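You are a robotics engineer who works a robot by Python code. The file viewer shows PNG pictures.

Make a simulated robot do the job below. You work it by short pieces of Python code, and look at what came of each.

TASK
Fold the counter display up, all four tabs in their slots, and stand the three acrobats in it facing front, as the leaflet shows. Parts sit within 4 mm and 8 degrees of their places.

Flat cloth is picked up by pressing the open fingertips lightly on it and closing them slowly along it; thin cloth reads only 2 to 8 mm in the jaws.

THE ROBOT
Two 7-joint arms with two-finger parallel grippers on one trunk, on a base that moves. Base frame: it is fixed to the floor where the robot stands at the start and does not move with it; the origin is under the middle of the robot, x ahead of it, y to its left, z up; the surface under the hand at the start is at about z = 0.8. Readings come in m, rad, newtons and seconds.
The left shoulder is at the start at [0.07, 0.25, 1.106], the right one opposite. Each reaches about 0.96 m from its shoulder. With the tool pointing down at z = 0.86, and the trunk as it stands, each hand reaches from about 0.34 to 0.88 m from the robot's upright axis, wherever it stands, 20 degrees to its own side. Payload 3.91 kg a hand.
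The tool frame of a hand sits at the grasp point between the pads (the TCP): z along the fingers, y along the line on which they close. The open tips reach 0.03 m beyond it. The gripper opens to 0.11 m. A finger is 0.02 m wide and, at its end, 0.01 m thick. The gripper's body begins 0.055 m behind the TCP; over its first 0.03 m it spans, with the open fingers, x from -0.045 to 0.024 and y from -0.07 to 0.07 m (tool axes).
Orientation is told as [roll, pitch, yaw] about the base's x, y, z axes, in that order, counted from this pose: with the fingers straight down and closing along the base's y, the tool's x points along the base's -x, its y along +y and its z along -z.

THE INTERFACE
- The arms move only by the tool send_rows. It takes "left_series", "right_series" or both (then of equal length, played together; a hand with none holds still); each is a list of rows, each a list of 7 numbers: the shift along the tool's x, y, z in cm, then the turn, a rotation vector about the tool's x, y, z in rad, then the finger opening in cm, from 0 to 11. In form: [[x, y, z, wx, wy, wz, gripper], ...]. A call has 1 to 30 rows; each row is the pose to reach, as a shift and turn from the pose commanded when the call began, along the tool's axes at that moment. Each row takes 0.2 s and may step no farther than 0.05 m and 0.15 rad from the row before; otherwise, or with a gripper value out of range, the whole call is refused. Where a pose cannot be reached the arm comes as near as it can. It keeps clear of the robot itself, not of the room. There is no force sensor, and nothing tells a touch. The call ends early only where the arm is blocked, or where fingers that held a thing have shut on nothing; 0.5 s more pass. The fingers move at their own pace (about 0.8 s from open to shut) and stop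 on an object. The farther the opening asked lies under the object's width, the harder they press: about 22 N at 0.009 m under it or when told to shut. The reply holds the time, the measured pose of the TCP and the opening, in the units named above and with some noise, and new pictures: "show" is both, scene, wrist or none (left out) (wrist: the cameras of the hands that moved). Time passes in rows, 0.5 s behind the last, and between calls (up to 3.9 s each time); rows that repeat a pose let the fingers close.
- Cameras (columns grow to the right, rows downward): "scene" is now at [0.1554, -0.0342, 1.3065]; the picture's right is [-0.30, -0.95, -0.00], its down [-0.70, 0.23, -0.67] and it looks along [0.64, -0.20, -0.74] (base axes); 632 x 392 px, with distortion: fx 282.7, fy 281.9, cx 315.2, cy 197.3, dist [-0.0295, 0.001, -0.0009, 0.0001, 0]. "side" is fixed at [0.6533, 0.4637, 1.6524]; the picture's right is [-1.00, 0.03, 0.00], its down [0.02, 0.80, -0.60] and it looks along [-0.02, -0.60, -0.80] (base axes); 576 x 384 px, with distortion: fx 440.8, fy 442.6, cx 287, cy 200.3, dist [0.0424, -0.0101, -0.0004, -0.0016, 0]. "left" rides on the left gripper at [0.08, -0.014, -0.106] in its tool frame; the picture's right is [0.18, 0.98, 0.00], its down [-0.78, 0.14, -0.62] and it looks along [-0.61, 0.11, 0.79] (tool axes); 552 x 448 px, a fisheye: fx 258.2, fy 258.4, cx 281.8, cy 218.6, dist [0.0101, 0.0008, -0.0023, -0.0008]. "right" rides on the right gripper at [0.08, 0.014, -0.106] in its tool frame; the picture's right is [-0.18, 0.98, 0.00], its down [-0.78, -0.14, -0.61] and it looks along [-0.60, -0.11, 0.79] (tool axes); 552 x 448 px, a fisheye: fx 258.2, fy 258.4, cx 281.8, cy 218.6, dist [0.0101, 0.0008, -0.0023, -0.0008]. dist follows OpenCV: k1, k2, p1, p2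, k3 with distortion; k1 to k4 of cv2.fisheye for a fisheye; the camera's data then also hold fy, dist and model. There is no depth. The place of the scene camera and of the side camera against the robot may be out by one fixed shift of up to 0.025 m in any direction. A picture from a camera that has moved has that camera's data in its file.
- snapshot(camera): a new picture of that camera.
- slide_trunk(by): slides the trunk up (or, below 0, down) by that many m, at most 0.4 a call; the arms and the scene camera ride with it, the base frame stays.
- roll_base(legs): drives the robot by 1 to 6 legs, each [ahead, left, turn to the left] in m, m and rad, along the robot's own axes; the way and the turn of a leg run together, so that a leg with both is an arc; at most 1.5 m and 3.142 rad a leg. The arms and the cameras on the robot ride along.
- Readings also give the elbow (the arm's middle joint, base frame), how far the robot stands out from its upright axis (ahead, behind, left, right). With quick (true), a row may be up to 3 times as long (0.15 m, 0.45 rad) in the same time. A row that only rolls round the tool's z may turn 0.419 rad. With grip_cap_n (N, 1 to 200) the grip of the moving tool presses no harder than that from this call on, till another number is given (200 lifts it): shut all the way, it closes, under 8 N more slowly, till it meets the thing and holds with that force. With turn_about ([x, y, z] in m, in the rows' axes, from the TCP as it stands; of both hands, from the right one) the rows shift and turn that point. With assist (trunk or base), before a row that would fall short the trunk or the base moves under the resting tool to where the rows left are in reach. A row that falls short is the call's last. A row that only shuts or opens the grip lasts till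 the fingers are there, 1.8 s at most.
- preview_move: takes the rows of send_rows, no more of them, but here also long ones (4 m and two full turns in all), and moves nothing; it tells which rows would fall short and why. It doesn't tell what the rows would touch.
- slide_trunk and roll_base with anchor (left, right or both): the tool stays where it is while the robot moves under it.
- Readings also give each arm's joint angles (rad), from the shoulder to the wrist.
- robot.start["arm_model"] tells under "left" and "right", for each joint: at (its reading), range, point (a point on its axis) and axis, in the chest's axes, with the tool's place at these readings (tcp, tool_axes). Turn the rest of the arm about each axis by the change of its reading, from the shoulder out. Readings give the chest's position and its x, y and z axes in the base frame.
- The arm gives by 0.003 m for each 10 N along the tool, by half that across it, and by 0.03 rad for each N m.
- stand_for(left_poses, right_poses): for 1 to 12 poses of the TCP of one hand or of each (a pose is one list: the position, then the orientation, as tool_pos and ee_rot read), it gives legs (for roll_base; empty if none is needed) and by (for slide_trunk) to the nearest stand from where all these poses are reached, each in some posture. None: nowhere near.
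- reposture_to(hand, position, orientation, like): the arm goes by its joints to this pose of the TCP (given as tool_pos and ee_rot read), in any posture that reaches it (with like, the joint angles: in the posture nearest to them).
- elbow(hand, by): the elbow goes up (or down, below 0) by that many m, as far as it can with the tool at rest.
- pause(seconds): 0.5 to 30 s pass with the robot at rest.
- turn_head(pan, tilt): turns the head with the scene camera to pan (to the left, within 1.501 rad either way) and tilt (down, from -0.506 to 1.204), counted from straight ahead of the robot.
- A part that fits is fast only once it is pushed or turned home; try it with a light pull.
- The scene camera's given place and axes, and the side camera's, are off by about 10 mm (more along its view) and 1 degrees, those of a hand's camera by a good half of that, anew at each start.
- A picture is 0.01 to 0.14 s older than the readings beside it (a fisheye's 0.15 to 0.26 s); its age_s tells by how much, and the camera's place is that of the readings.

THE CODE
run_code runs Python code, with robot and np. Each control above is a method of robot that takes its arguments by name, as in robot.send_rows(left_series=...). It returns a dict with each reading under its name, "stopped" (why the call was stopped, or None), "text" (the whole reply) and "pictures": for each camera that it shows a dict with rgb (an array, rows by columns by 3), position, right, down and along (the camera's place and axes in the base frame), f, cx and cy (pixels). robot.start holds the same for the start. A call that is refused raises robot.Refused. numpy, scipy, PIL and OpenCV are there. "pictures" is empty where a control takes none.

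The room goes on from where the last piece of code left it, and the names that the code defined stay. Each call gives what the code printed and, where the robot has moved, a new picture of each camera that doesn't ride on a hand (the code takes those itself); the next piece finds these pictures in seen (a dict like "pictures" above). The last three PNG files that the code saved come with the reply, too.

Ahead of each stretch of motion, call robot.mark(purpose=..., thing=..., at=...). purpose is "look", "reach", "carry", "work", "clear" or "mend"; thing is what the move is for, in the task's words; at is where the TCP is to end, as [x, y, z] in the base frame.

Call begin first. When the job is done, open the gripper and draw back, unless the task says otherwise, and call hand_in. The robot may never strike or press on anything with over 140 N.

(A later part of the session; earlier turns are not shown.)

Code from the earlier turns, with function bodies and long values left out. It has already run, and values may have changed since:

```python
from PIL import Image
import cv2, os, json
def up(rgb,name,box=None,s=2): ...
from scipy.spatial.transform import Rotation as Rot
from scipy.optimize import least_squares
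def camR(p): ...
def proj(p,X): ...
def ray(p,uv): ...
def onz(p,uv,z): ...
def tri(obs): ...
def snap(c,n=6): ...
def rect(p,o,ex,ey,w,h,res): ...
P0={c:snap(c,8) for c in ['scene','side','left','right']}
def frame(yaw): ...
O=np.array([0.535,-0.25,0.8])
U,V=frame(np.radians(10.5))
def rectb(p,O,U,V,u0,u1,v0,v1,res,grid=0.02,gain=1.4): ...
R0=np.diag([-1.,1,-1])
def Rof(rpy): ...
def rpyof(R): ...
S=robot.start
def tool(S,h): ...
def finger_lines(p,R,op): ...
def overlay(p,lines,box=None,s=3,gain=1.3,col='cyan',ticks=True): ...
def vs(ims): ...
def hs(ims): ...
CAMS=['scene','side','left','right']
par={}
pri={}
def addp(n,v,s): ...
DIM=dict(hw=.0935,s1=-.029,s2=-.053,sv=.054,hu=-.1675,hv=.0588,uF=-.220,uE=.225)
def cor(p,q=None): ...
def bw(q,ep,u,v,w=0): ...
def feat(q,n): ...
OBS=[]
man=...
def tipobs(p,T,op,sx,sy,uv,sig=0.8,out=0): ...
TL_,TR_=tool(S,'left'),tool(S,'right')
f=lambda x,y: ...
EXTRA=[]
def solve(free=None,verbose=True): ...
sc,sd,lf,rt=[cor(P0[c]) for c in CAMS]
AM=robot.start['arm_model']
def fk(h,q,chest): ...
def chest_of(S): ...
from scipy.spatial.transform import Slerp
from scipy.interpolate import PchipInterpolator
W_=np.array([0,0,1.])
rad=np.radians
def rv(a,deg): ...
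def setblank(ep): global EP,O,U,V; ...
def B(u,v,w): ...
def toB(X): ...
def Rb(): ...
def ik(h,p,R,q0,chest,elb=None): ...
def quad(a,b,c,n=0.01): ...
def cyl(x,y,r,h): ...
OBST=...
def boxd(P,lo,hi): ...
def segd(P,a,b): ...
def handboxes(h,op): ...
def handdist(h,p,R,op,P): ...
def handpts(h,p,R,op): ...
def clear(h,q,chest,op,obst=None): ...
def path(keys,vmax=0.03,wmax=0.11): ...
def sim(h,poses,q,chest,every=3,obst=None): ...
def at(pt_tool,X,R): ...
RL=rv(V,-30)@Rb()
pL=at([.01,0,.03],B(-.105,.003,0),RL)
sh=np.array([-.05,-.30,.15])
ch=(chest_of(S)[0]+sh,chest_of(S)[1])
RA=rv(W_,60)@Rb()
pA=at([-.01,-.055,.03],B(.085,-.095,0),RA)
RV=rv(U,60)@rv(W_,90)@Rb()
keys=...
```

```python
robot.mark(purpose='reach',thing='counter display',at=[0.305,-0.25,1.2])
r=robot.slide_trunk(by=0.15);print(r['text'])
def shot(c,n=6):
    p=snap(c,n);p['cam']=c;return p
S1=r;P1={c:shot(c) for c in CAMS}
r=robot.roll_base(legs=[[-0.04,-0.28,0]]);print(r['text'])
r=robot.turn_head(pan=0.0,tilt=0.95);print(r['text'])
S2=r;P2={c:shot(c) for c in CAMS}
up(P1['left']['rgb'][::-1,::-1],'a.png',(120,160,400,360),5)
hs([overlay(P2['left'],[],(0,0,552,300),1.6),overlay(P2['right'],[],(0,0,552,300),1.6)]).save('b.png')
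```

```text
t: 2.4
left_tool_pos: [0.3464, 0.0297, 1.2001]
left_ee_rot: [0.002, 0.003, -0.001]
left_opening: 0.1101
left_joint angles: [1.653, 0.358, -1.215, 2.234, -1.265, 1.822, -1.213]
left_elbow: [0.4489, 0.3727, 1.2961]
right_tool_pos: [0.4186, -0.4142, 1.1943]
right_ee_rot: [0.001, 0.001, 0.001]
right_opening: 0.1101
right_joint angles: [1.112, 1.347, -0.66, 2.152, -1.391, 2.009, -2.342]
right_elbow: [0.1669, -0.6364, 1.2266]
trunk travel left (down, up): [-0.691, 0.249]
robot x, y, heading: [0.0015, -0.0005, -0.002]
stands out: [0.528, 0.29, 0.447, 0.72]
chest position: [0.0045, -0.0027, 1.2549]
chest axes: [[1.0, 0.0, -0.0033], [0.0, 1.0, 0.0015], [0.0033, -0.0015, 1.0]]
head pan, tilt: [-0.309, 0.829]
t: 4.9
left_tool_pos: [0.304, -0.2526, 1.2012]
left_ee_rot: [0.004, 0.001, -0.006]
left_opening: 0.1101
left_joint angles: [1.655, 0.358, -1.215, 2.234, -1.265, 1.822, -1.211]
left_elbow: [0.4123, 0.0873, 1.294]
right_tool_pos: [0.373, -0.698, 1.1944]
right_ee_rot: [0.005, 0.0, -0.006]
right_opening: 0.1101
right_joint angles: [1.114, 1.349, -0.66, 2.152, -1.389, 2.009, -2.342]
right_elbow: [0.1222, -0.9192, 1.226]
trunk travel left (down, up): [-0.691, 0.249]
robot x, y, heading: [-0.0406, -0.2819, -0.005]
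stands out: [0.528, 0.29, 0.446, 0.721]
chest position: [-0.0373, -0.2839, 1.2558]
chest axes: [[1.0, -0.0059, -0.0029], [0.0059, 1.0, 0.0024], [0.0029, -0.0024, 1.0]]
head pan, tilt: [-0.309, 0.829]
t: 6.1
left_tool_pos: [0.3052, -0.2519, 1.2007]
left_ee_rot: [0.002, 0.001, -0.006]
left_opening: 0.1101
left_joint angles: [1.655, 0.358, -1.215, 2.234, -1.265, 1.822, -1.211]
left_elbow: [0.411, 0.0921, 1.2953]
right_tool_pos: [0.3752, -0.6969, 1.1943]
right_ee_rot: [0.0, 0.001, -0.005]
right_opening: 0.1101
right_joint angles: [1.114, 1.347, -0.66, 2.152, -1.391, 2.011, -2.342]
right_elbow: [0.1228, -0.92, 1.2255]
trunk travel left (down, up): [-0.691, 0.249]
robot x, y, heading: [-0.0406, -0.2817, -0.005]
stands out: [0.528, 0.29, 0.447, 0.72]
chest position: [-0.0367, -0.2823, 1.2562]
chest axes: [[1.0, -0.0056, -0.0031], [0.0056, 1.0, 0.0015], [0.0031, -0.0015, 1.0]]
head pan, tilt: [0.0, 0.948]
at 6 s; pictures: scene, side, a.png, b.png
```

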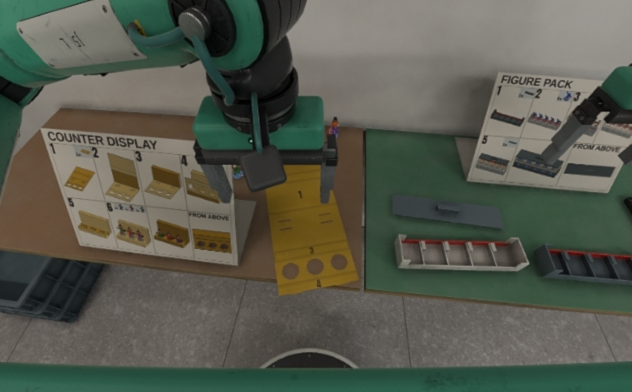

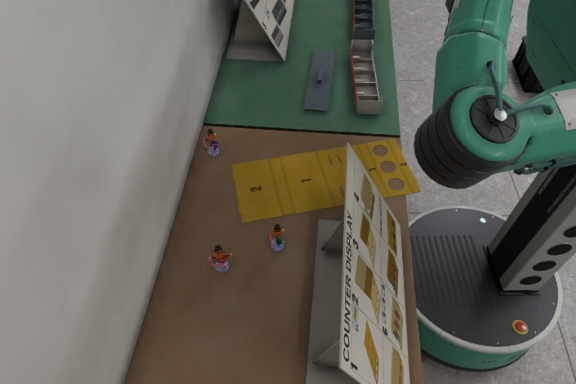

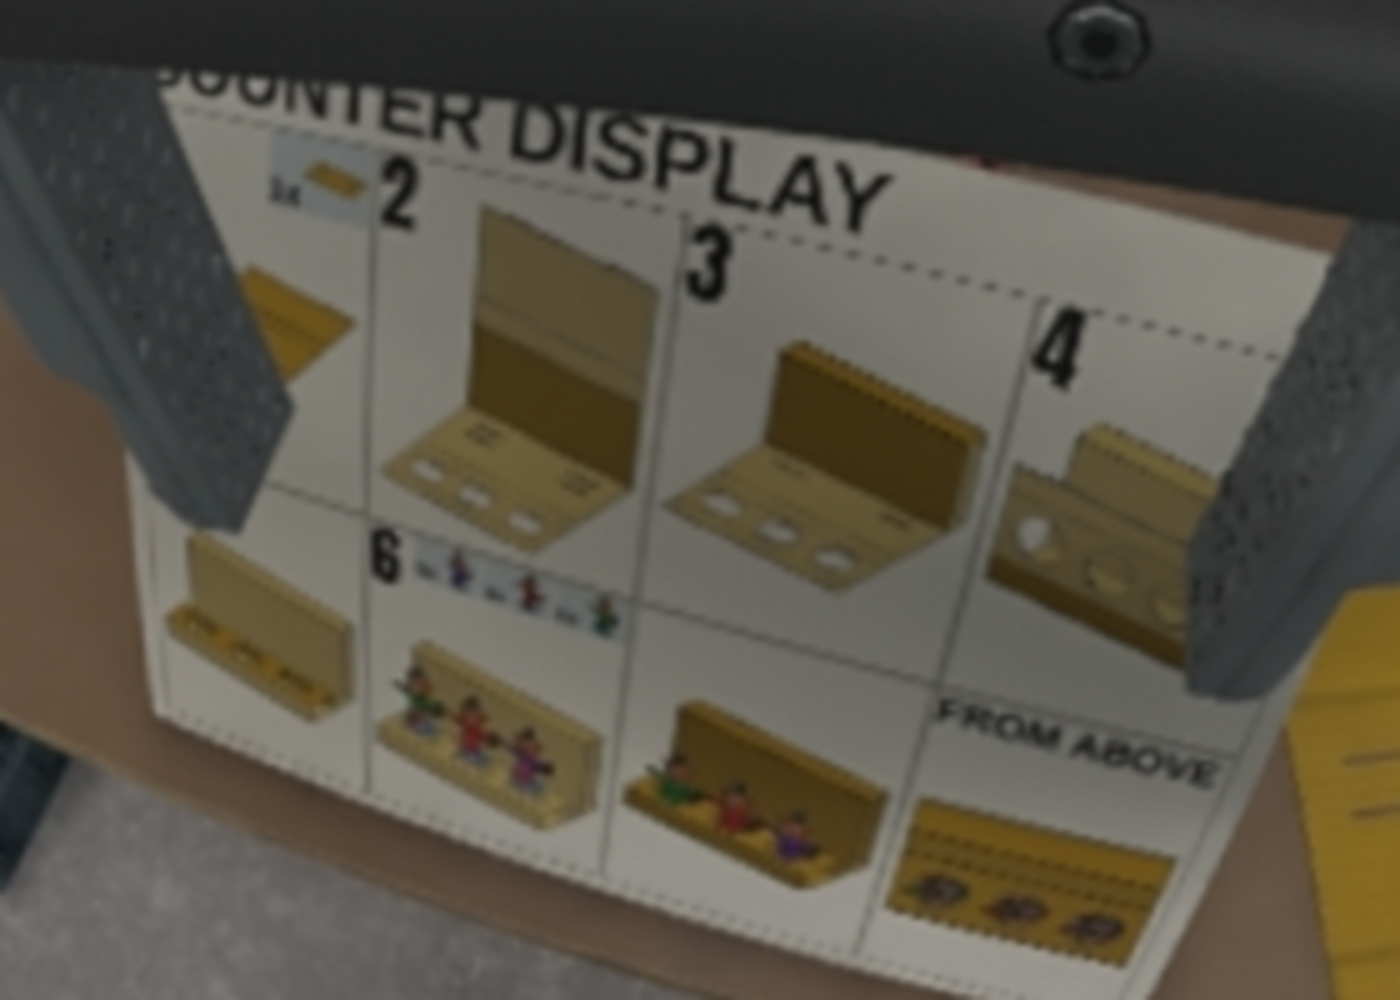

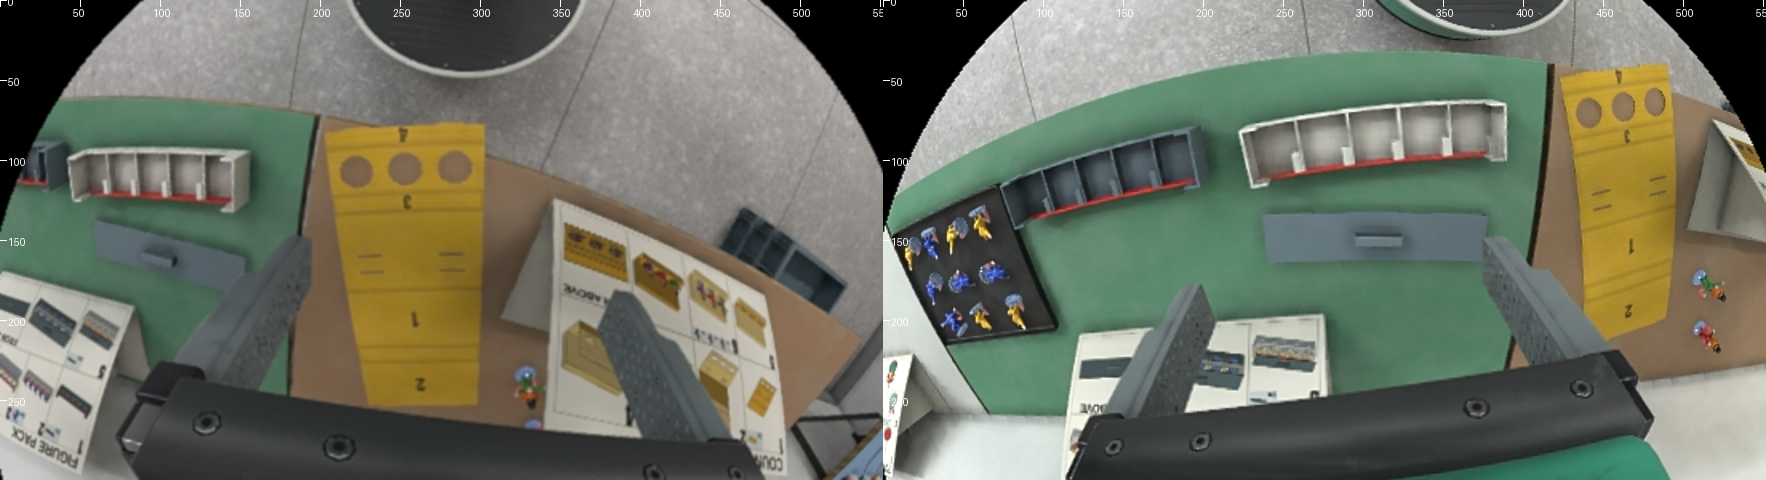

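```python
for c in ['left','right','scene']: print(c,P1[c]['position']-P0[c]['position'],P2[c]['position']-P1[c]['position'],Rot.from_matrix(camR(P1[c]).T@camR(P0[c])).as_rotvec())
def yellow(im):
    im=im.astype(np.float32);return (im[...,0]+im[...,1])/2-im[...,2]
def find_feat(p,ep,n,search=0.008):
    pc=cor(p);u,v=feat(par,n);U,V=frame(par[ep][2]);res=0.0004
    hw=0.027 if n[0]=='H' else 0.024;hh=0.027 if n[0]=='H' else 0.008
    c=bw(par,ep,u,v)
    im=yellow(rect(pc,c+U*(hh+search)+V*(hw+search),-V,-U,2*(hw+search)+res*1.01,2*(hh+search)+res*1.01,res))
    x,y=np.meshgrid(np.arange(-hw,hw+1e-6,res),np.arange(-hh,hh+1e-6,res))
    T=(np.hypot(x,y)>0.0208) if n[0]=='H' else ~((abs(x)<0.0167)&(abs(y)<0.0016))
    T=cv2.GaussianBlur(T.astype(np.float32),(0,0),2)
    m=cv2.matchTemplate(im,T,cv2.TM_CCOEFF_NORMED);j,i=np.unravel_index(m.argmax(),m.shape)
    if not(0<j<m.shape[0]-1 and 0<i<m.shape[1]-1): return None,0,None
    dj=(m[j-1,i]-m[j+1,i])/2/(m[j-1,i]-2*m[j,i]+m[j+1,i]);di=(m[j,i-1]-m[j,i+1])/2/(m[j,i-1]-2*m[j,i]+m[j,i+1])
    du=search-(j+dj)*res;dv=search-(i+di)*res
    return proj(pc,c+U*du+V*dv),m.max(),np.array([du,dv])*1000
def addfeats(p,ep,names=('LB','LF','RB','RF','HL','HM','HR'),sig=0.35,add=True,search=0.008,thr=0.75):
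    for n in names:
        uv,sc_,d=find_feat(p,ep,n,search)
        if sc_>thr:
            print(p['cam'],n,'%.2f'%sc_,np.round(d,1))
            if add: OBS.append((p,(lambda q,n=n:bw(q,ep,*feat(q,n))),uv,sig,p['cam']+n))
addfeats(P1['left'],'b0');addfeats(P1['right'],'b0');addfeats(P2['left'],'b0');addfeats(P2['right'],'b0');addfeats(P2['scene'],'b0',add=False);addfeats(P1['scene'],'b0')
solve()
```

```text
left [ 0.0012 -0.0005  0.1508] [-0.0408 -0.2828 -0.0004] [-0.0002  0.0023  0.0004]
right [ 0.0004 -0.0001  0.1497] [-0.0432 -0.2816  0.0013] [0.0026 0.0048 0.0025]
scene [ 0.0008 -0.0003  0.1498] [-0.046  -0.2487 -0.012 ] [0.0001 0.0002 0.    ]
left LB 0.76 [ 0.6 -1.3]
left LF 0.78 [ 0.7 -1.5]
left HL 0.97 [ 0.7 -2.6]
left HM 0.97 [ 0.9 -2.9]
left HR 0.96 [ 1.2 -3.2]
right LB 0.81 [-2.6  1.4]
right LF 0.81 [-2.4  0.8]
right RB 0.81 [-2.5  1.1]
right RF 0.81 [-2.5  0.2]
right HL 0.98 [-1.9  0.8]
right HM 0.98 [-1.8  0.7]
right HR 0.98 [-1.7  0.7]
left LF 0.75 [-1.4 -2. ]
left RB 0.76 [-1.3 -1.5]
left RF 0.75 [-1.3 -3.3]
left HL 0.97 [-1.  -2.5]
left HM 0.97 [-0.7 -2.2]
left HR 0.97 [-0.4 -2.2]
right LF 0.75 [-1.5  2.7]
right RB 0.76 [-1.9  2.1]
right HL 0.97 [-1.5  3. ]
right HM 0.97 [-1.5  2.4]
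right HR 0.97 [-1.4  2.2]
scene HL 0.97 [ 3.9 -4.9]
scene HM 0.97 [ 3.9 -4.9]
scene HR 0.96 [ 4.4 -5.1]
scene HL 0.97 [-0.  -0.5]
scene HM 0.97 [ 0.1 -0.8]
scene HR 0.96 [ 0.3 -0.9]
rms 0.6713316661022453
scene [ 0.0176 -0.0037 -0.0132  0.0032 -0.0093  0.0035] +- [0.0016 0.0012 0.0011 0.002  0.0028 0.0016]
side [ 0.0136 -0.0126 -0.0136 -0.0006  0.0058  0.0034] +- [0.0068 0.0064 0.0038 0.0056 0.0058 0.0021]
left [-0.0046  0.0022  0.0107  0.0099 -0.0017  0.0026] +- [0.0004 0.0005 0.001  0.0014 0.0013 0.0011]
right [-0.0029  0.0052 -0.0009  0.016  -0.0009 -0.0022] +- [0.0004 0.0006 0.001  0.0018 0.0014 0.0012]
zt [0.7987] +- [0.001]
b0 [ 0.5291 -0.2721  0.1884] +- [0.0007 0.0004 0.0015]
tip [0.03   0.0098 0.0005] +- [0.0006 0.0002 0.0003]
hw [0.0953] +- [0.0003]
s1 [-0.0295] +- [0.0001]
s2 [-0.0542] +- [0.0003]
sv [0.0552] +- [0.0002]
hu [-0.171] +- [0.0003]
hv [0.0601] +- [0.0002]
uF [-0.2246] +- [0.0004]
uE [0.2295] +- [0.0012]
at 6 s; pictures: none, as the robot has not moved
```

```python
LOG={'left':[],'right':[]}
def logpair(S,P):
    for h in LOG:
        if h in P:
            p,R=tool(S,h);LOG[h].append((R.T@(P[h]['position']-p),camR(P[h])@R))
for s_,p_ in [(robot.start,P0),(S1,P1),(S2,P2)]: logpair(s_,p_)
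MIR=np.diag([1,-1,1.]);MC=np.diag([-1,1,1.])
mp=np.mean([a for a,b in LOG['left']]+[MIR@a for a,b in LOG['right']],0)
mR=Rot.from_matrix([b for a,b in LOG['left']]+[MC@b@MIR for a,b in LOG['right']]).mean().as_matrix()
print(mp,mR)
MOUNT={'left':(mp,mR),'right':(MIR@mp,MC@mR@MIR)}
def fuse(S,P):
    for h in ('left','right'):
        if h in P and 'T' not in P[h]:
            p,R=tool(S,h);mp,mR=MOUNT[h]
            R2=Rot.from_matrix(camR(P[h]).T@mR).as_matrix()
            Rf=Rot.from_matrix([R,R2]).mean().as_matrix();pf=(p+P[h]['position']-Rf@mp)/2
            P[h]['T']=(pf,Rf);P[h]['op']=S[h+'_opening'];P[h]['position']=pf+Rf@mp
            P[h]['right'],P[h]['down'],P[h]['along']=mR@Rf.T
for s_,p_ in [(robot.start,P0),(S1,P1),(S2,P2)]: fuse(s_,p_)
S=S2
CMD={h:(P2[h]['T'][0],P2[h]['T'][1],0.11) for h in ('left','right')}
def torows(h,poses):
    p0,R0_,_=CMD[h]
    return [list(map(float,R0_.T@(p-p0)*100))+list(map(float,Rot.from_matrix(R0_.T@R).as_rotvec()))+[float(np.clip(op*100,0,11))] for p,R,op in poses]
def status():
    for h in ('left','right'):
        p,R=tool(S,h);Bm=np.array([U,V,W_])
        print(h,'B',np.round(toB(p)*1000,1),'err mm',np.round(Bm@(p-CMD[h][0])*1000,1),'deg',np.round(np.degrees(Bm@Rot.from_matrix(R@CMD[h][1].T).as_rotvec()),1),'op',S[h+'_opening'],'q',S[h+'_joint angles'],'elb',S[h+'_elbow'],clear(h,S[h+'_joint angles'],chest_of(S),S[h+'_opening']))
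def send(left=None,right=None,dry=False,**kw):
    global S
    d={h:list(x) for h,x in (('left',left),('right',right)) if x}
    n=max(map(len,d.values()))
    for h in d: d[h]+= [d[h][-1]]*(n-len(d[h]))
    assert n<=30,n
    a={h+'_series':torows(h,d[h]) for h in d}
    pv=robot.preview_move(**a)['text']
    if dry or 'every row is in reach' not in pv: print('PREVIEW',n,pv);return False
    r=robot.send_rows(**a,**kw);S=r
    for h in d: CMD[h]=d[h][-1]
    print('t',r['t'],'rows',n,'stopped',r['stopped'],'chest',r['chest position'])
    extra=[l for l in r['text'].split('\n') if l.split(':')[0] not in robot.start]
    if extra: print(extra)
    status();return r['stopped'] is None
def spline(keys,n=None,vmax=0.035,wmax=0.135,ease=0.6):
    """smooth path through keys (p,R,op)"""
    ws=[Rot.from_matrix(b[1]@a[1].T).as_rotvec() for a,b in zip(keys[:-1],keys[1:])]
    c=np.r_[0,np.cumsum([max(np.linalg.norm(b[0]-a[0])/vmax,np.linalg.norm(w)/wmax,b[3] if len(b)>3 else 0.5) for a,b,w in zip(keys[:-1],keys[1:],ws)])]
    fp=PchipInterpolator(c,[np.r_[toB(k[0]),k[2]] for k in keys]);fr=Slerp(c,Rot.from_matrix([k[1] for k in keys]))
    n=n or int(np.ceil(c[-1]))+2
    w=np.ones(n);w[0]=w[-1]=1-ease
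    if n>5:w[1]=w[-2]=1-ease/3
    t=np.minimum(np.cumsum(w)/w.sum()*c[-1],c[-1])
    return [(B(*x[:3]),R,x[3]) for x,R in zip(fp(t),fr(t).as_matrix())]
HIST=[]
def look(cams=CAMS,n=6):
    P={c:shot(c,n) for c in cams};fuse(S,P)
    if 'scene' in P:P['scene']['cam']='scene2'
    HIST.append((S,P));return P
addp('scene2',par['scene'],np.array([.008]*3+[.005]*3));P2['scene']['cam']='scene2'
addfeats(P2['scene'],'b0',thr=.65);solve(verbose=False);setblank('b0');print(O)
RL=rv(V,-30)@Rb();pL=at([.01,0,.03],B(-.105,.003,0),RL)
RA=rv(W_,72)@Rb();pA=at([-.01,-.055,.03],B(.085,-.095,0),RA)
Lp=spline([CMD['left'],(pL+W_*.03-U*.008,RL,.11)],n=22)
Rp=spline([CMD['right'],(np.array([.46,-.60,1.12]),rv(W_,-85)@R0,.11),(np.array([.54,-.47,1.03]),rv(W_,-170)@R0,.11)],wmax=.14)
robot.mark(purpose='reach',thing='counter display: base panel and back wall',at=list(map(float,pL)))
send(Lp,Rp)
P=look()
hs([overlay(P['left'],[],(0,0,552,300),1.6),overlay(P['right'],[],(0,0,552,300),1.6)]).save('b.png')
```

```text
[ 0.0802 -0.0153 -0.1059] [[ 0.179   0.9839  0.0004]
 [-0.7759  0.1414 -0.6148]
 [-0.6049  0.1097  0.7887]]
scene2 LB 0.66 [4.2 0.4]
scene2 LF 0.70 [ 4.2 -2.2]
scene2 RB 0.67 [ 4.4 -3.2]
scene2 RF 0.67 [ 4.4 -5. ]
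scene2 HL 0.97 [ 4.  -3.3]
scene2 HM 0.97 [ 4.  -3.4]
scene2 HR 0.96 [ 4.5 -3.6]
[ 0.5277 -0.2713  0.7994]
t 12.0 rows 24 stopped None chest [-0.0353, -0.282, 1.2556]
["left joints allow a turn about the tool's z of: [2.618, -4.363]", "right joints allow a turn about the tool's z of: [2.094, -3.84]"]
left B [-122.2    3.5   61.3] err mm [-2.9  0.5  0.3] deg [ 0.   0.1 -0. ] op 0.1101 q [1.342, 0.185, -2.016, 1.984, -2.436, 1.532, -0.941] elb [0.4161, 0.0202, 1.1584] ('leaflet', np.float64(0.073))
right B [ -25.6 -197.   233. ] err mm [-0.4  0.5  2.4] deg [ 0.1  0.3 -0.1] op 0.1101 q [1.232, 0.682, -1.201, 1.792, -1.796, 1.772, 0.859] elb [0.3318, -0.7696, 1.1573] ('tray', np.float64(0.192))
at 12 s; pictures: scene, side, b.png
```

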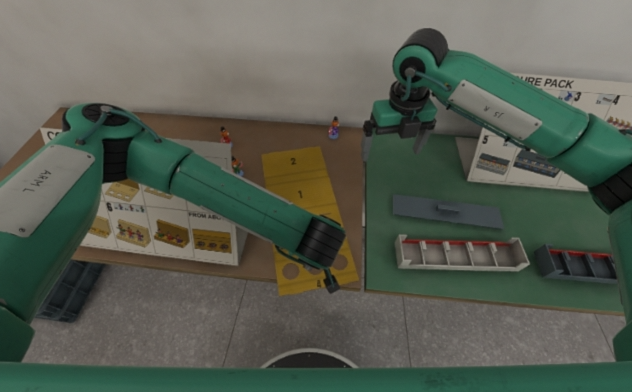

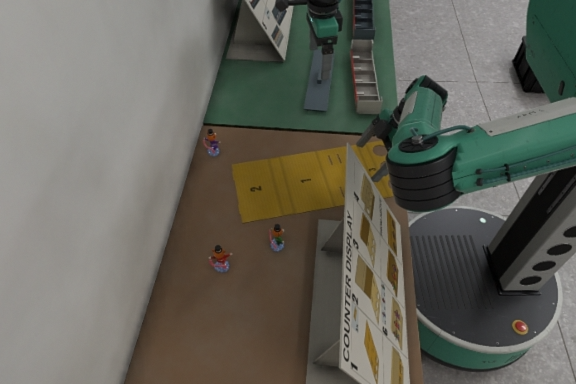

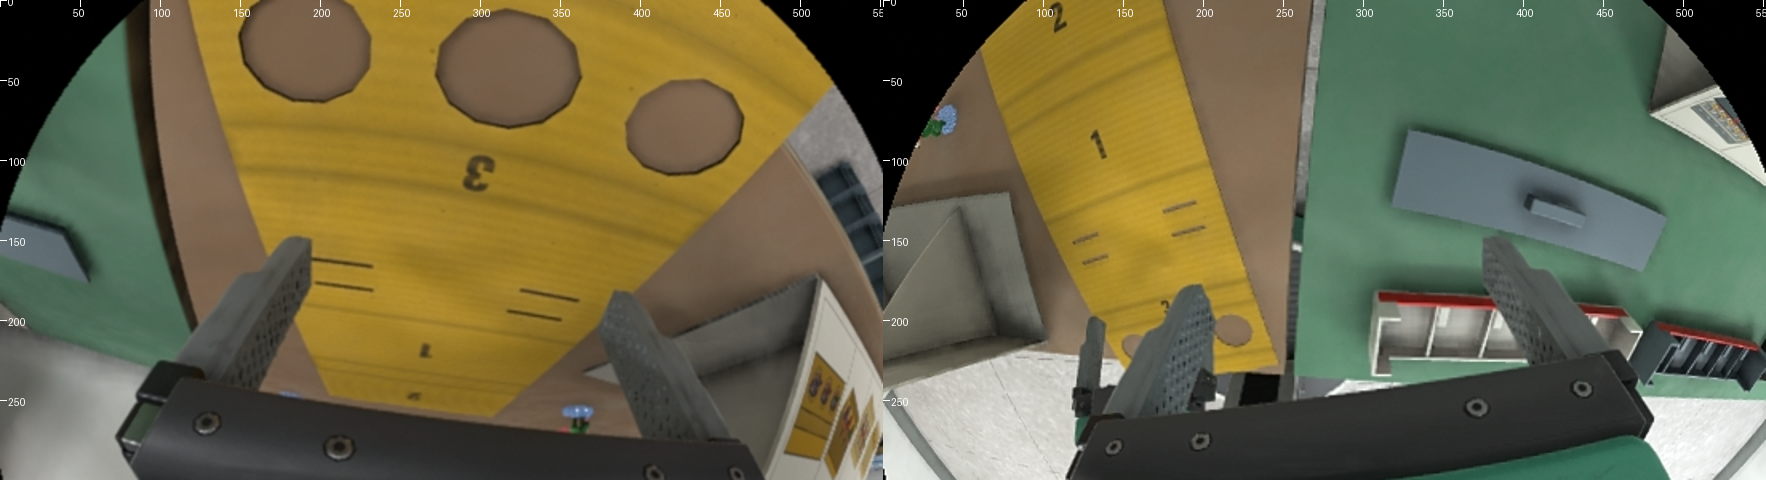

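```python
P3=P;S3=S
Image.fromarray(rectb(cor(P['left']),O,U,V,-0.21,0.02,-0.11,0.11,0.0002,grid=.01)).save('a.png')
Image.fromarray(rectb(cor(P['right']),O,U,V,-0.23,0.2,-0.13,0.11,0.0004,grid=.01)).save('b.png')
addfeats(P['left'],'b0',add=False,thr=.5);addfeats(P['right'],'b0',add=False,thr=.5)
for h in ('left','right'): print(P[h]['T'][0]-CMD[h][0],Rot.from_matrix(P[h]['T'][1]@CMD[h][1].T).as_rotvec())
overlay(P['left'],[],(260,20,480,130),6).save('c.png')
```

```text
left LB 0.83 [1.7 2.6]
left LF 0.87 [1.5 2.5]
left RB 0.65 [1.9 7.1]
left HL 0.99 [0.1 2.3]
left HM 0.81 [1.4 1.6]
left HR 0.50 [1.8 0.5]
right LB 0.85 [-1.8  2.6]
right LF 0.85 [-1.8  2.7]
right RB 0.90 [-2.1  1.6]
right RF 0.88 [-2.1  1.4]
right HR 0.60 [-2.7 -0. ]
[-0.0017 -0.0001  0.0007] [ 0.0017  0.0024 -0.0005]
[-0.001   0.0005  0.0023] [ 0.0021  0.0059 -0.0025]
at 12 s; pictures: a.png, b.png, c.png
```

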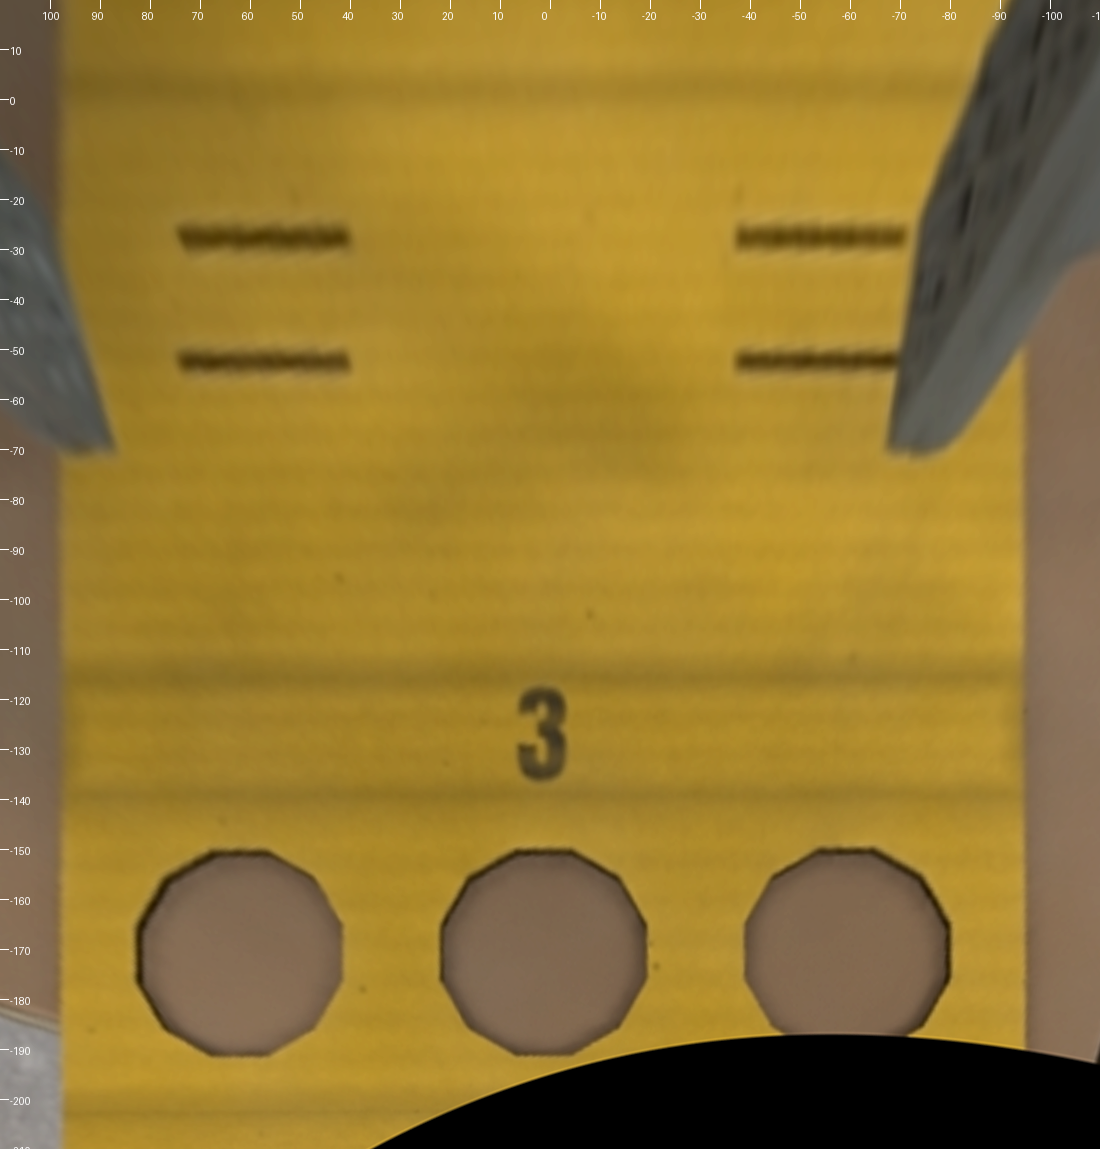

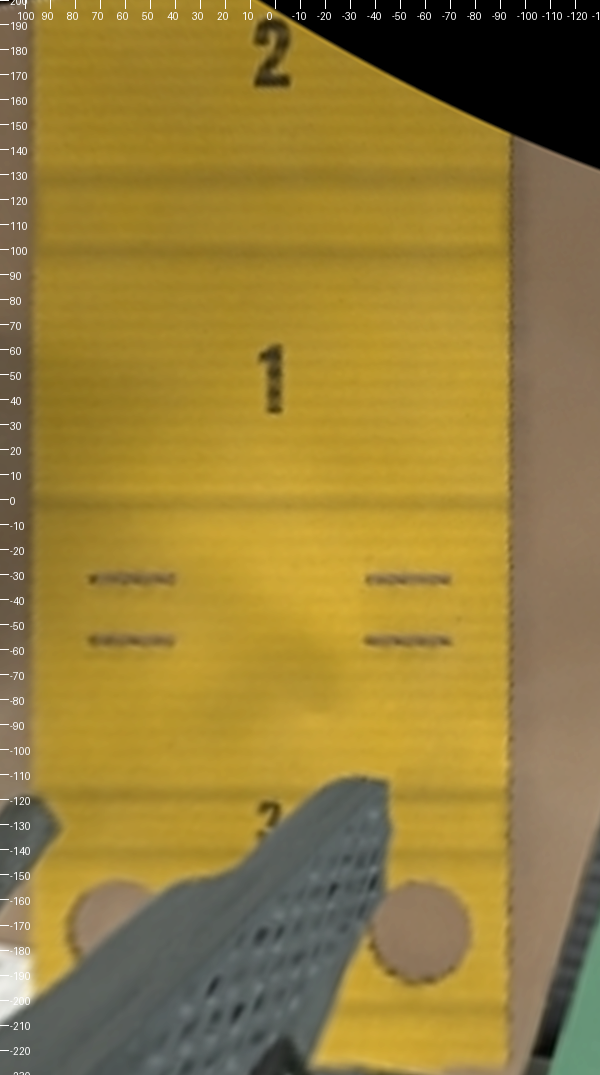

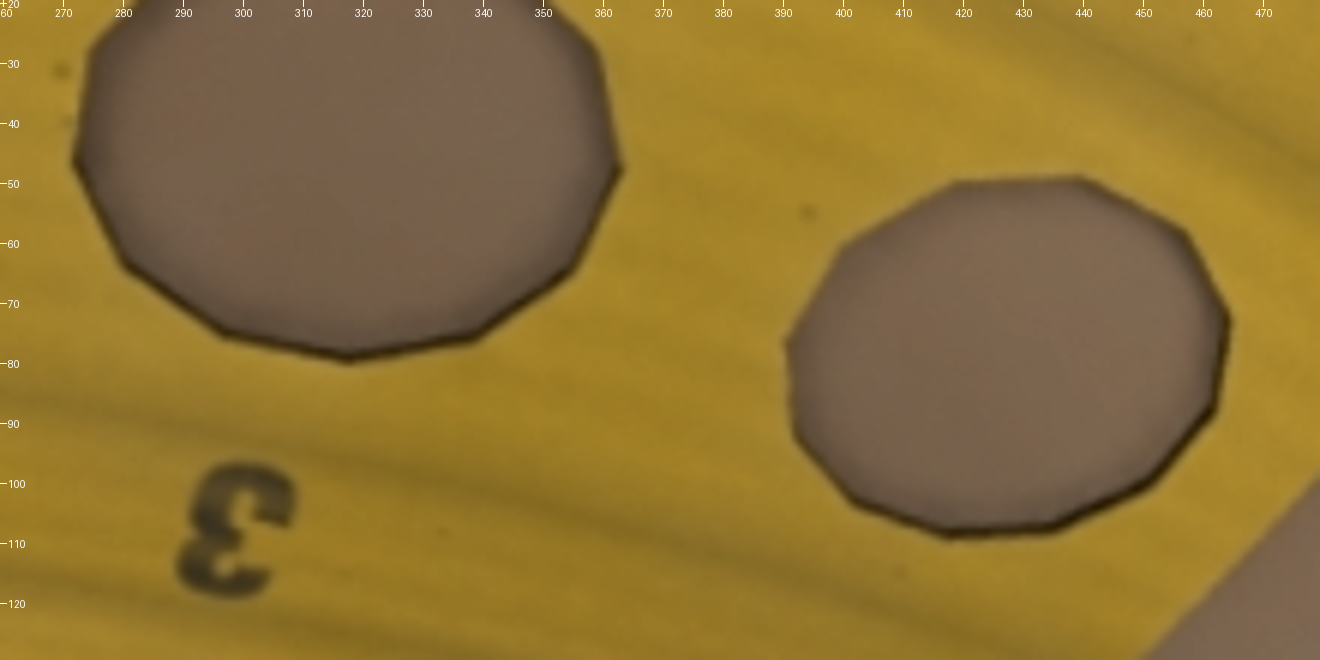

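```python
def cor(p,q=None):
    q=par if q is None else q
    d=q[p['cam']];Rc=camR(p);o=dict(p)
    u_,s_,v_=np.linalg.svd(Rc);Rc=u_@v_
    pos=p['position']+Rc.T@d[:3];Rn=Rot.from_rotvec(d[3:]).as_matrix()@Rc
    if 'pp' in p:
        e=q[p['pp']];E=Rot.from_rotvec(e[3:]).as_matrix();c=p['T'][0]
        pos=c+E@(pos-c)+e[:3];Rn=Rn@E.T;o['T']=(c+e[:3],E@p['T'][1])
    o['position']=pos;o['right'],o['down'],o['along']=Rn
    return o
def addpp(p):
    if 'pp' not in p and 'T' in p:
        p['pp']='pp%d'%len(par);addp(p['pp'],np.zeros(6),np.array([.0005]*3+[.0015]*3))
# fingertip observations in the hand cameras go to an ideal picture at the tool origin
def ideal(h):
    p={k:v for k,v in P0[h].items() if k not in('T','pp')};p['position']=MOUNT[h][0];p['right'],p['down'],p['along']=MOUNT[h][1];return p
ID={h:ideal(h) for h in LOG}
OBS[:]=[o for o in OBS if not(o[4].startswith('lefttip') or o[4].startswith('righttip'))]
I_=(np.zeros(3),np.eye(3))
f=lambda x,y:(90+x/4-.4,130+y/4-.4)
for sx,sy,uv in [(1,-1,f(420,74)),(-1,-1,f(419,192)),(1,1,f(1177,203)),(-1,1,f(1132,305))]: tipobs(ID['left'],I_,.11,sx,sy,uv)
f=lambda x,y:(110+x/4-.4,130+(y-640)/4-.4)
for sx,sy,uv in [(1,-1,f(353,828)),(-1,-1,f(395,929)),(1,1,f(1060,713)),(-1,1,f(1058,826))]: tipobs(ID['right'],I_,.11,sx,sy,uv)
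pc=cor(P['left'])
for n,(x,y) in dict(LB=(264,238),LF=(264,362),RB=(821,237),HL=(239,953),HM=(544,952),HR=(848,951)).items():
    OBS.append((P['left'],(lambda q,n=n:bw(q,'b0',*feat(q,n))),proj(pc,B(.02-y*.0002,.11-x*.0002,0)),.35,'left3'+n))
addfeats(P['right'],'b0',('LB','LF','RB','RF'))
for o in OBS: addpp(o[0])
addp('tip',[0.03,0.01,0.0],[0.002,0.0004,0.0004])
solve();setblank('b0')
def resync(P,g=0.6):
    for h in LOG:
        if h in P:
            p,R=cor(P[h])['T'];c=CMD[h]
            CMD[h]=(c[0]+g*(p-c[0]),Rot.from_rotvec(g*Rot.from_matrix(R@c[1].T).as_rotvec()).as_matrix()@c[1],c[2])
resync(P,.8)
```

```text
right LB 0.85 [-1.8  2.6]
right LF 0.85 [-1.8  2.7]
right RB 0.90 [-2.1  1.6]
right RF 0.88 [-2.1  1.4]
rms 0.48093879216314445
scene [ 0.0177 -0.0044 -0.0138  0.0047 -0.0092  0.0033] +- [0.0016 0.0015 0.0013 0.002  0.0027 0.0016]
side [ 0.014  -0.0123 -0.0106 -0.0016  0.0037  0.0039] +- [0.0065 0.0063 0.0039 0.0056 0.0055 0.0021]
left [-0.0043  0.0035  0.0108  0.0072 -0.0009  0.001 ] +- [0.0004 0.0009 0.0009 0.0017 0.0016 0.0015]
right [-0.0051  0.0068 -0.0004  0.0073 -0.0068 -0.0058] +- [0.0004 0.0009 0.001  0.002  0.0016 0.0016]
zt [0.8014] +- [0.0011]
b0 [ 0.5267 -0.2709  0.1887] +- [0.0005 0.0004 0.0016]
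tip [0.0298 0.0098 0.0005] +- [0.0013 0.0002 0.0003]
hw [0.095] +- [0.0003]
s1 [-0.0295] +- [0.0001]
s2 [-0.054] +- [0.0003]
sv [0.0551] +- [0.0001]
hu [-0.1703] +- [0.0003]
hv [0.06] +- [0.0002]
uF [-0.2237] +- [0.0004]
uE [0.2285] +- [0.0012]
scene2 [ 0.0141  0.0012 -0.0124  0.0034 -0.0099  0.0006] +- [0.0032 0.0034 0.0033 0.0044 0.0043 0.0038]
pp16 [ 0.0001 -0.0001  0.0002 -0.0014 -0.      0.0005] +- [0.0004 0.0004 0.0005 0.0013 0.0013 0.0012]
pp17 [-0.0001  0.0001 -0.0001  0.0003  0.0003  0.0001] +- [0.0004 0.0004 0.0005 0.0013 0.0013 0.0013]
pp18 [-0.0002  0.0001 -0.0001  0.0006  0.0005 -0.0009] +- [0.0005 0.0005 0.0005 0.0012 0.0013 0.0014]
pp19 [ 0.0001  0.0001  0.0001  0.0005 -0.0003 -0.0001] +- [0.0004 0.0004 0.0005 0.0012 0.0013 0.0014]
pp20 [ 0.      0.0003  0.      0.0011 -0.0002  0.0002] +- [0.0005 0.0005 0.0005 0.0013 0.0012 0.0014]
pp21 [ 0.0001 -0.0001 -0.     -0.0004 -0.0003 -0.0002] +- [0.0005 0.0005 0.0005 0.0012 0.0013 0.0013]
pp22 [ 0.0001 -0.0006 -0.     -0.0001 -0.0004 -0.    ] +- [0.0005 0.0004 0.0004 0.0014 0.0014 0.0013]
pp23 [ 0.0001  0.0001 -0.0001  0.     -0.0002  0.0001] +- [0.0005 0.0005 0.0005 0.0014 0.0015 0.0014]
  out scene2LB [ 1.0242 -0.1892]
at 12 s; pictures: none, as the robot has not moved
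```

```python
RL=rv(V,-30)@Rb();pL=at([.01,0,.03],B(-.104,.003,0),RL)
RA0=rv(W_,72)@Rb()
RA=RA0@rv([1,0,0],-1.4)@rv([0,1,0],1.5)
CPT=np.array([-.01,-.0555,.03])
print('rel heights',[(RA@(np.array(x)-CPT))[2] for x in ([.01,-.0555,.03],[-.01,.0555,.03],[-.01,-.065,.03])])
pA=at(CPT,B(.085,-.101,0.018),RA)
Lp=spline([CMD['left'],(pL+W_*.006,RL,.11,3),(pL-W_*.0045,RL,.11,4)])
Rp=spline([CMD['right'],(pA+W_*.06-V*.02,rv(W_,20)@RA,.11),(pA,RA,.11,3)])
robot.mark(purpose='reach',thing='counter display: base panel and back wall',at=list(map(float,pA)))
send(Lp,Rp)
P=look()
def both(P,name='b.png',lines=[],s=1.7):
    hs([overlay(cor(P['left']),lines,(0,0,552,290),s),overlay(cor(P['right']),lines,(0,0,552,290),s)]).save(name)
both(P)
Image.fromarray(rectb(cor(P['right']),O,U,V,-0.13,0.24,-0.13,0.11,0.0003,grid=.01)).save('a.png')
addfeats(P['left'],'b0',add=False,thr=.6);addfeats(P['right'],'b0',add=False,thr=.6)
```

```text
rel heights [np.float64(0.0005233826844261162), np.float64(0.0027119717749444997), np.float64(-0.00023210569245020495)]
t 15.9 rows 17 stopped None chest [-0.0359, -0.281, 1.2551]
["left joints allow a turn about the tool's z of: [2.443, -4.363]", "right joints allow a turn about the tool's z of: [0.698, -5.76]"]
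left B [-109.9    3.5   30.9] err mm [0.4 0.5 4.4] deg [ 0.  -0.2  0.1] op 0.11 q [1.307, 0.185, -2.051, 1.922, -2.485, 1.482, -0.948] elb [0.4118, 0.0229, 1.141] ('leaflet', np.float64(0.068))
right B [ 30.9 -94.2  49.7] err mm [ 0.8 -1.4  0.1] deg [-0.2 -0.4 -0.3] op 0.1101 q [0.951, 0.328, -1.182, 1.41, -2.171, 1.646, 2.646] elb [0.3445, -0.6449, 1.0404] ('tray', np.float64(0.114))
left LB 0.78 [2.1 1.2]
left LF 0.78 [ 2.  -1.5]
left HL 0.98 [1.2 0.6]
left HM 0.81 [2.3 0.2]
left HR 0.61 [ 5.9 -0.9]
right HL 0.98 [ 3.3 -0.3]
right HR 0.78 [0.9 0.3]
at 16 s; pictures: scene, side, b.png, a.png
```

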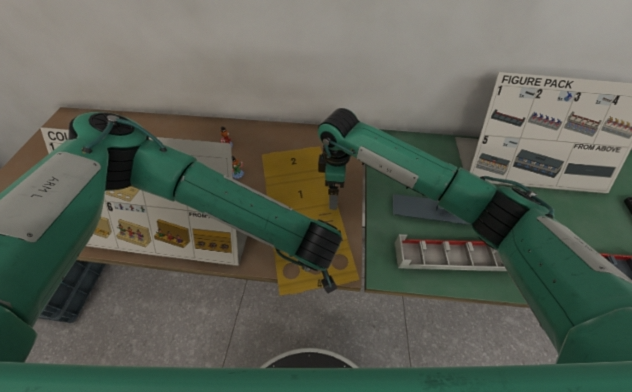

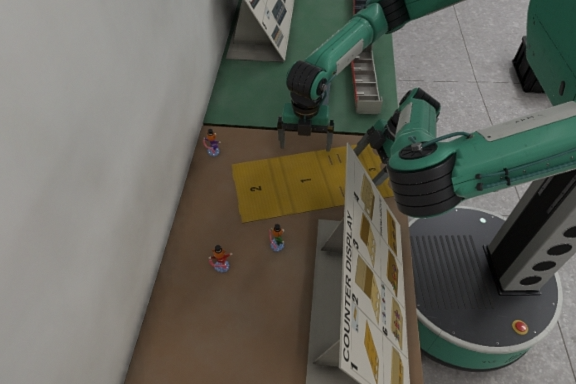

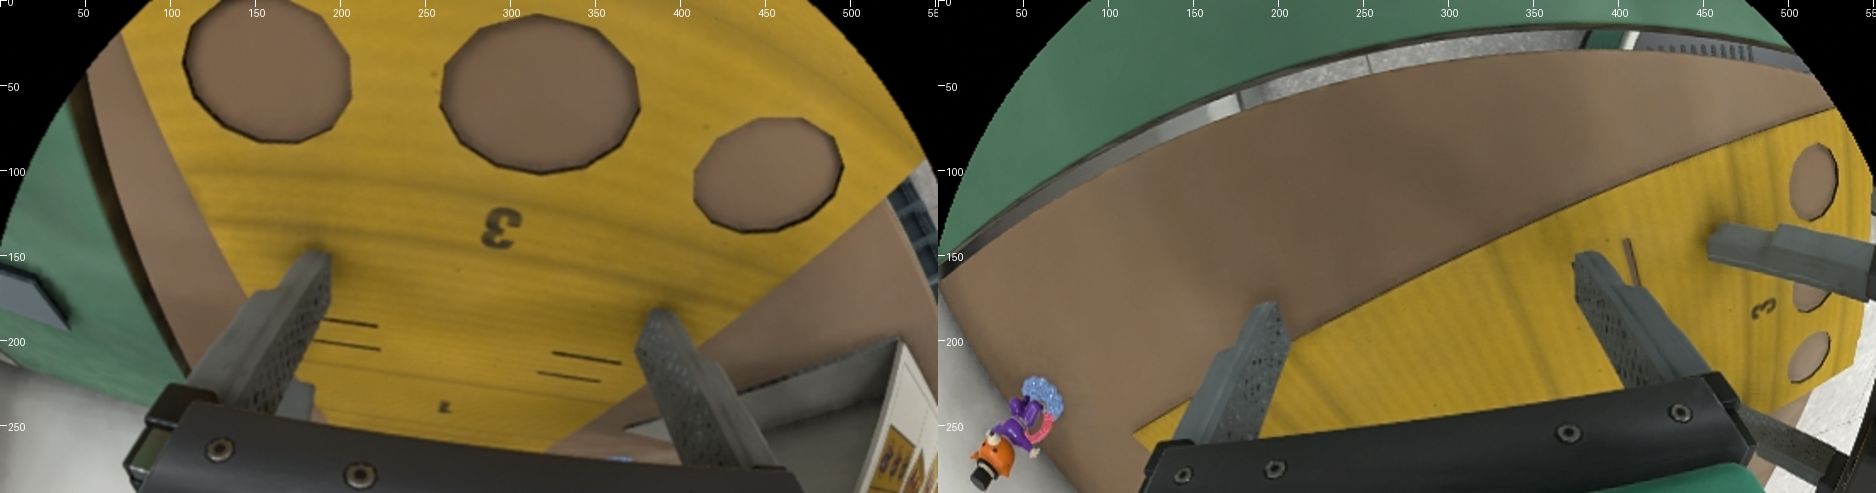

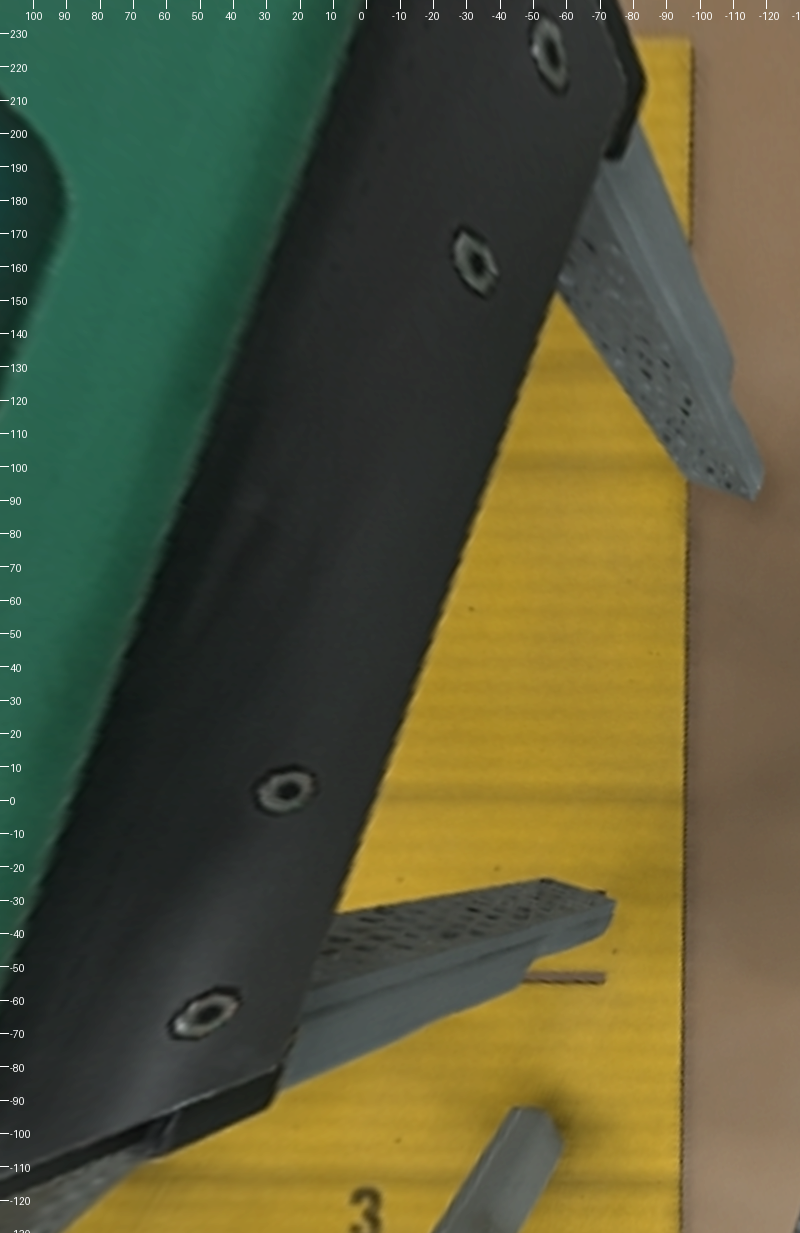

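```python
P4=P
def resync1(h,P,g=.6):
    p,R=cor(P[h])['T'];c=CMD[h]
    CMD[h]=(c[0]+g*(p-c[0]),Rot.from_rotvec(g*Rot.from_matrix(R@c[1].T).as_rotvec()).as_matrix()@c[1],c[2])
resync1('right',P,.6)
K=lambda u,v,w,R=RA,op=.11:(at(CPT,B(u,v,w),R),R,op)
Rp=[K(.085,-.101,w) for w in (.012,.006,.001,-.002,-.003)]+[K(.085,v,-.003) for v in (-.099,-.097,-.095,-.0935,-.092,-.0915)]
Rp+=[K(.085*np.cos(rad(a))+.0012*np.sin(rad(a)),-.0915,.085*np.sin(rad(a))-.002) for a in (1,3,6,9,12,16,20,24,27,29)]
robot.mark(purpose='work',thing='counter display: raise back wall (panel 1)',at=list(map(float,Rp[-1][0])))
send(None,Rp)
P=look();both(P)
```

```text
t 21.3 rows 21 stopped None chest [-0.036, -0.2809, 1.2551]
["right joints allow a turn about the tool's z of: [0.698, -5.76]"]
left B [-109.9    3.9   30.9] err mm [0.4 0.9 4.4] deg [ 0.1 -0.2  0.4] op 0.11 q [1.306, 0.185, -2.049, 1.922, -2.482, 1.485, -0.944] elb [0.4136, 0.0216, 1.1443] ('leaflet', np.float64(0.068))
right B [ 19.6 -83.5  68.6] err mm [-0.4 -0.2 -2.2] deg [-0.1 -0.2 -0.1] op 0.1101 q [0.958, 0.33, -1.173, 1.47, -2.157, 1.691, 2.686] elb [0.3458, -0.6473, 1.041] ('tray', np.float64(0.116))
at 21 s; pictures: scene, side, b.png
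```

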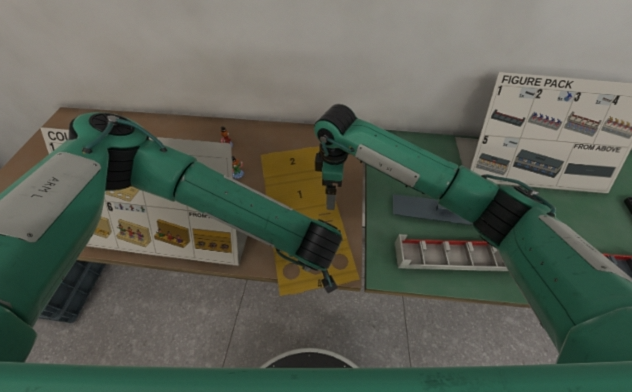

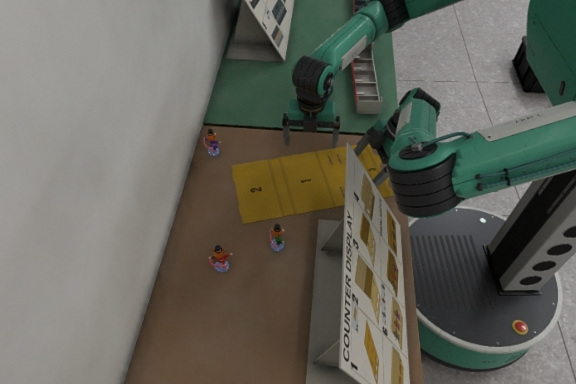

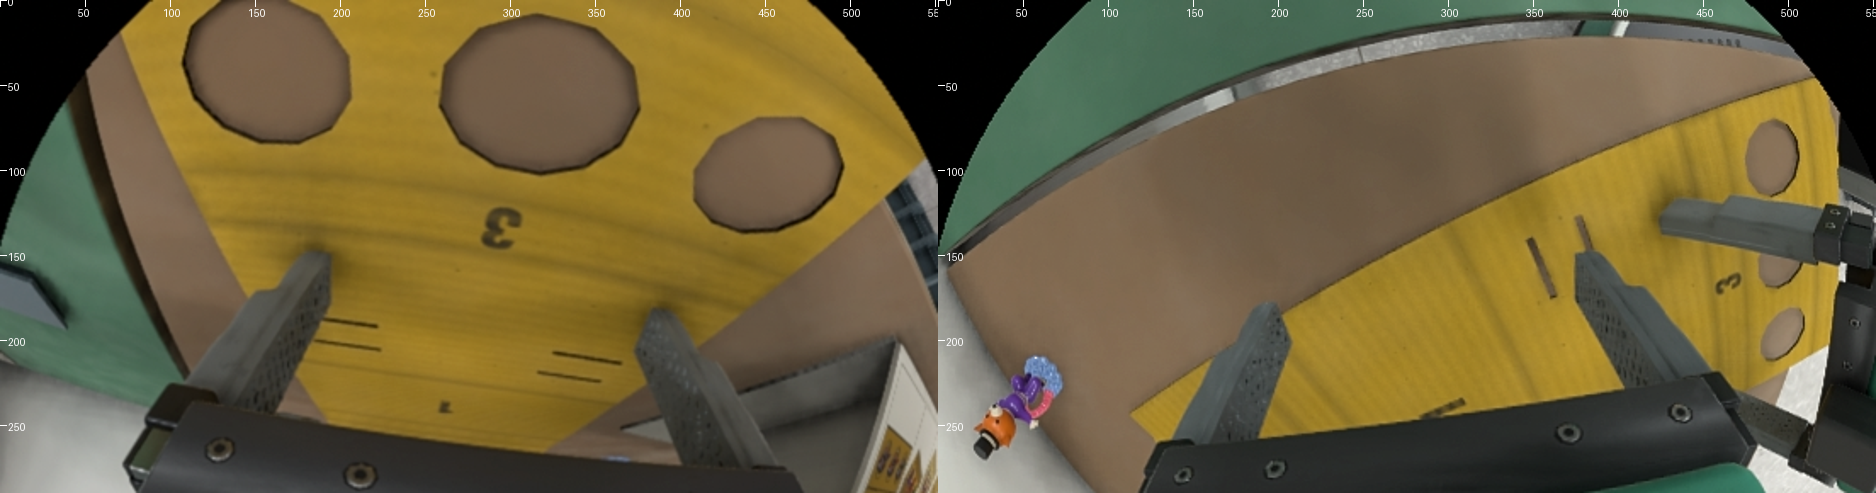

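```python
P5=P
hs([Image.fromarray(rectb(cor(Q['right']),O,U,V,-0.13,0.24,-0.13,-0.02,0.0003,grid=.01)) for Q in (P4,P5)]+[Image.fromarray(rectb(cor(Q['side']),O,U,V,-0.13,0.24,-0.12,0.12,0.0006,grid=.02)) for Q in (P4,P5)]).save('a.png')
def edge_v(p,us,v0,sgn,w=0,span=.008):
    pc=cor(p);out=[]
    for u in us:
        im=rect(pc,B(u+.005,v0-sgn*span,w),V*sgn,-U,2*span,.01,.0002);y=yellow(im).mean(0)
        a,b=y[:12].mean(),y[-12:].mean();k=np.argmax(y<(a+b)/2)
        out.append(v0-sgn*span+sgn*(k-1+(y[k-1]-(a+b)/2)/(y[k-1]-y[k]))*.0002)
    return np.round(np.array(out)*1000,1)
for Q in (P3,P4,P5): print(edge_v(Q['right'],[-.18,-.1,-.05,0,.03,.06,.21],-.095,-1),edge_v(Q['side'],[0,.05,.1,.15,.2],-.095,-1),edge_v(Q['side'],[0,.05,.1,.15,.2],.095,1))
vs([overlay(Q['left'],[],(160,180,400,270),6) for Q in (P4,P5)]).save('b.png')
```

```text
code16:9: RuntimeWarning: invalid value encountered in scalar divide
  out.append(v0-sgn*span+sgn*(k-1+(y[k-1]-(a+b)/2)/(y[k-1]-y[k]))*.0002)
[-94.2 -94.5 -94.5 -94.7 -94.6 -94.8   nan] [-94.2 -94.6 -94.2 -94.5 -94.4] [95.2 95.  95.3 95.4 95. ]
[-92.8 -93.8 -94.4 -94.9 -95.2 -95.4 -96.6] [-94.7 -94.9 -94.6 -94.7 -94.8] [94.9 94.8 95.  95.  94.9]
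[-94.  -93.6 -93.4 -93.1 -92.8 -92.6 -91.4] [-93.7 -93.4 -93.  -92.8 -92.4] [96.2 96.2 96.7 97.2 97.6]
at 21 s; pictures: a.png, b.png
```

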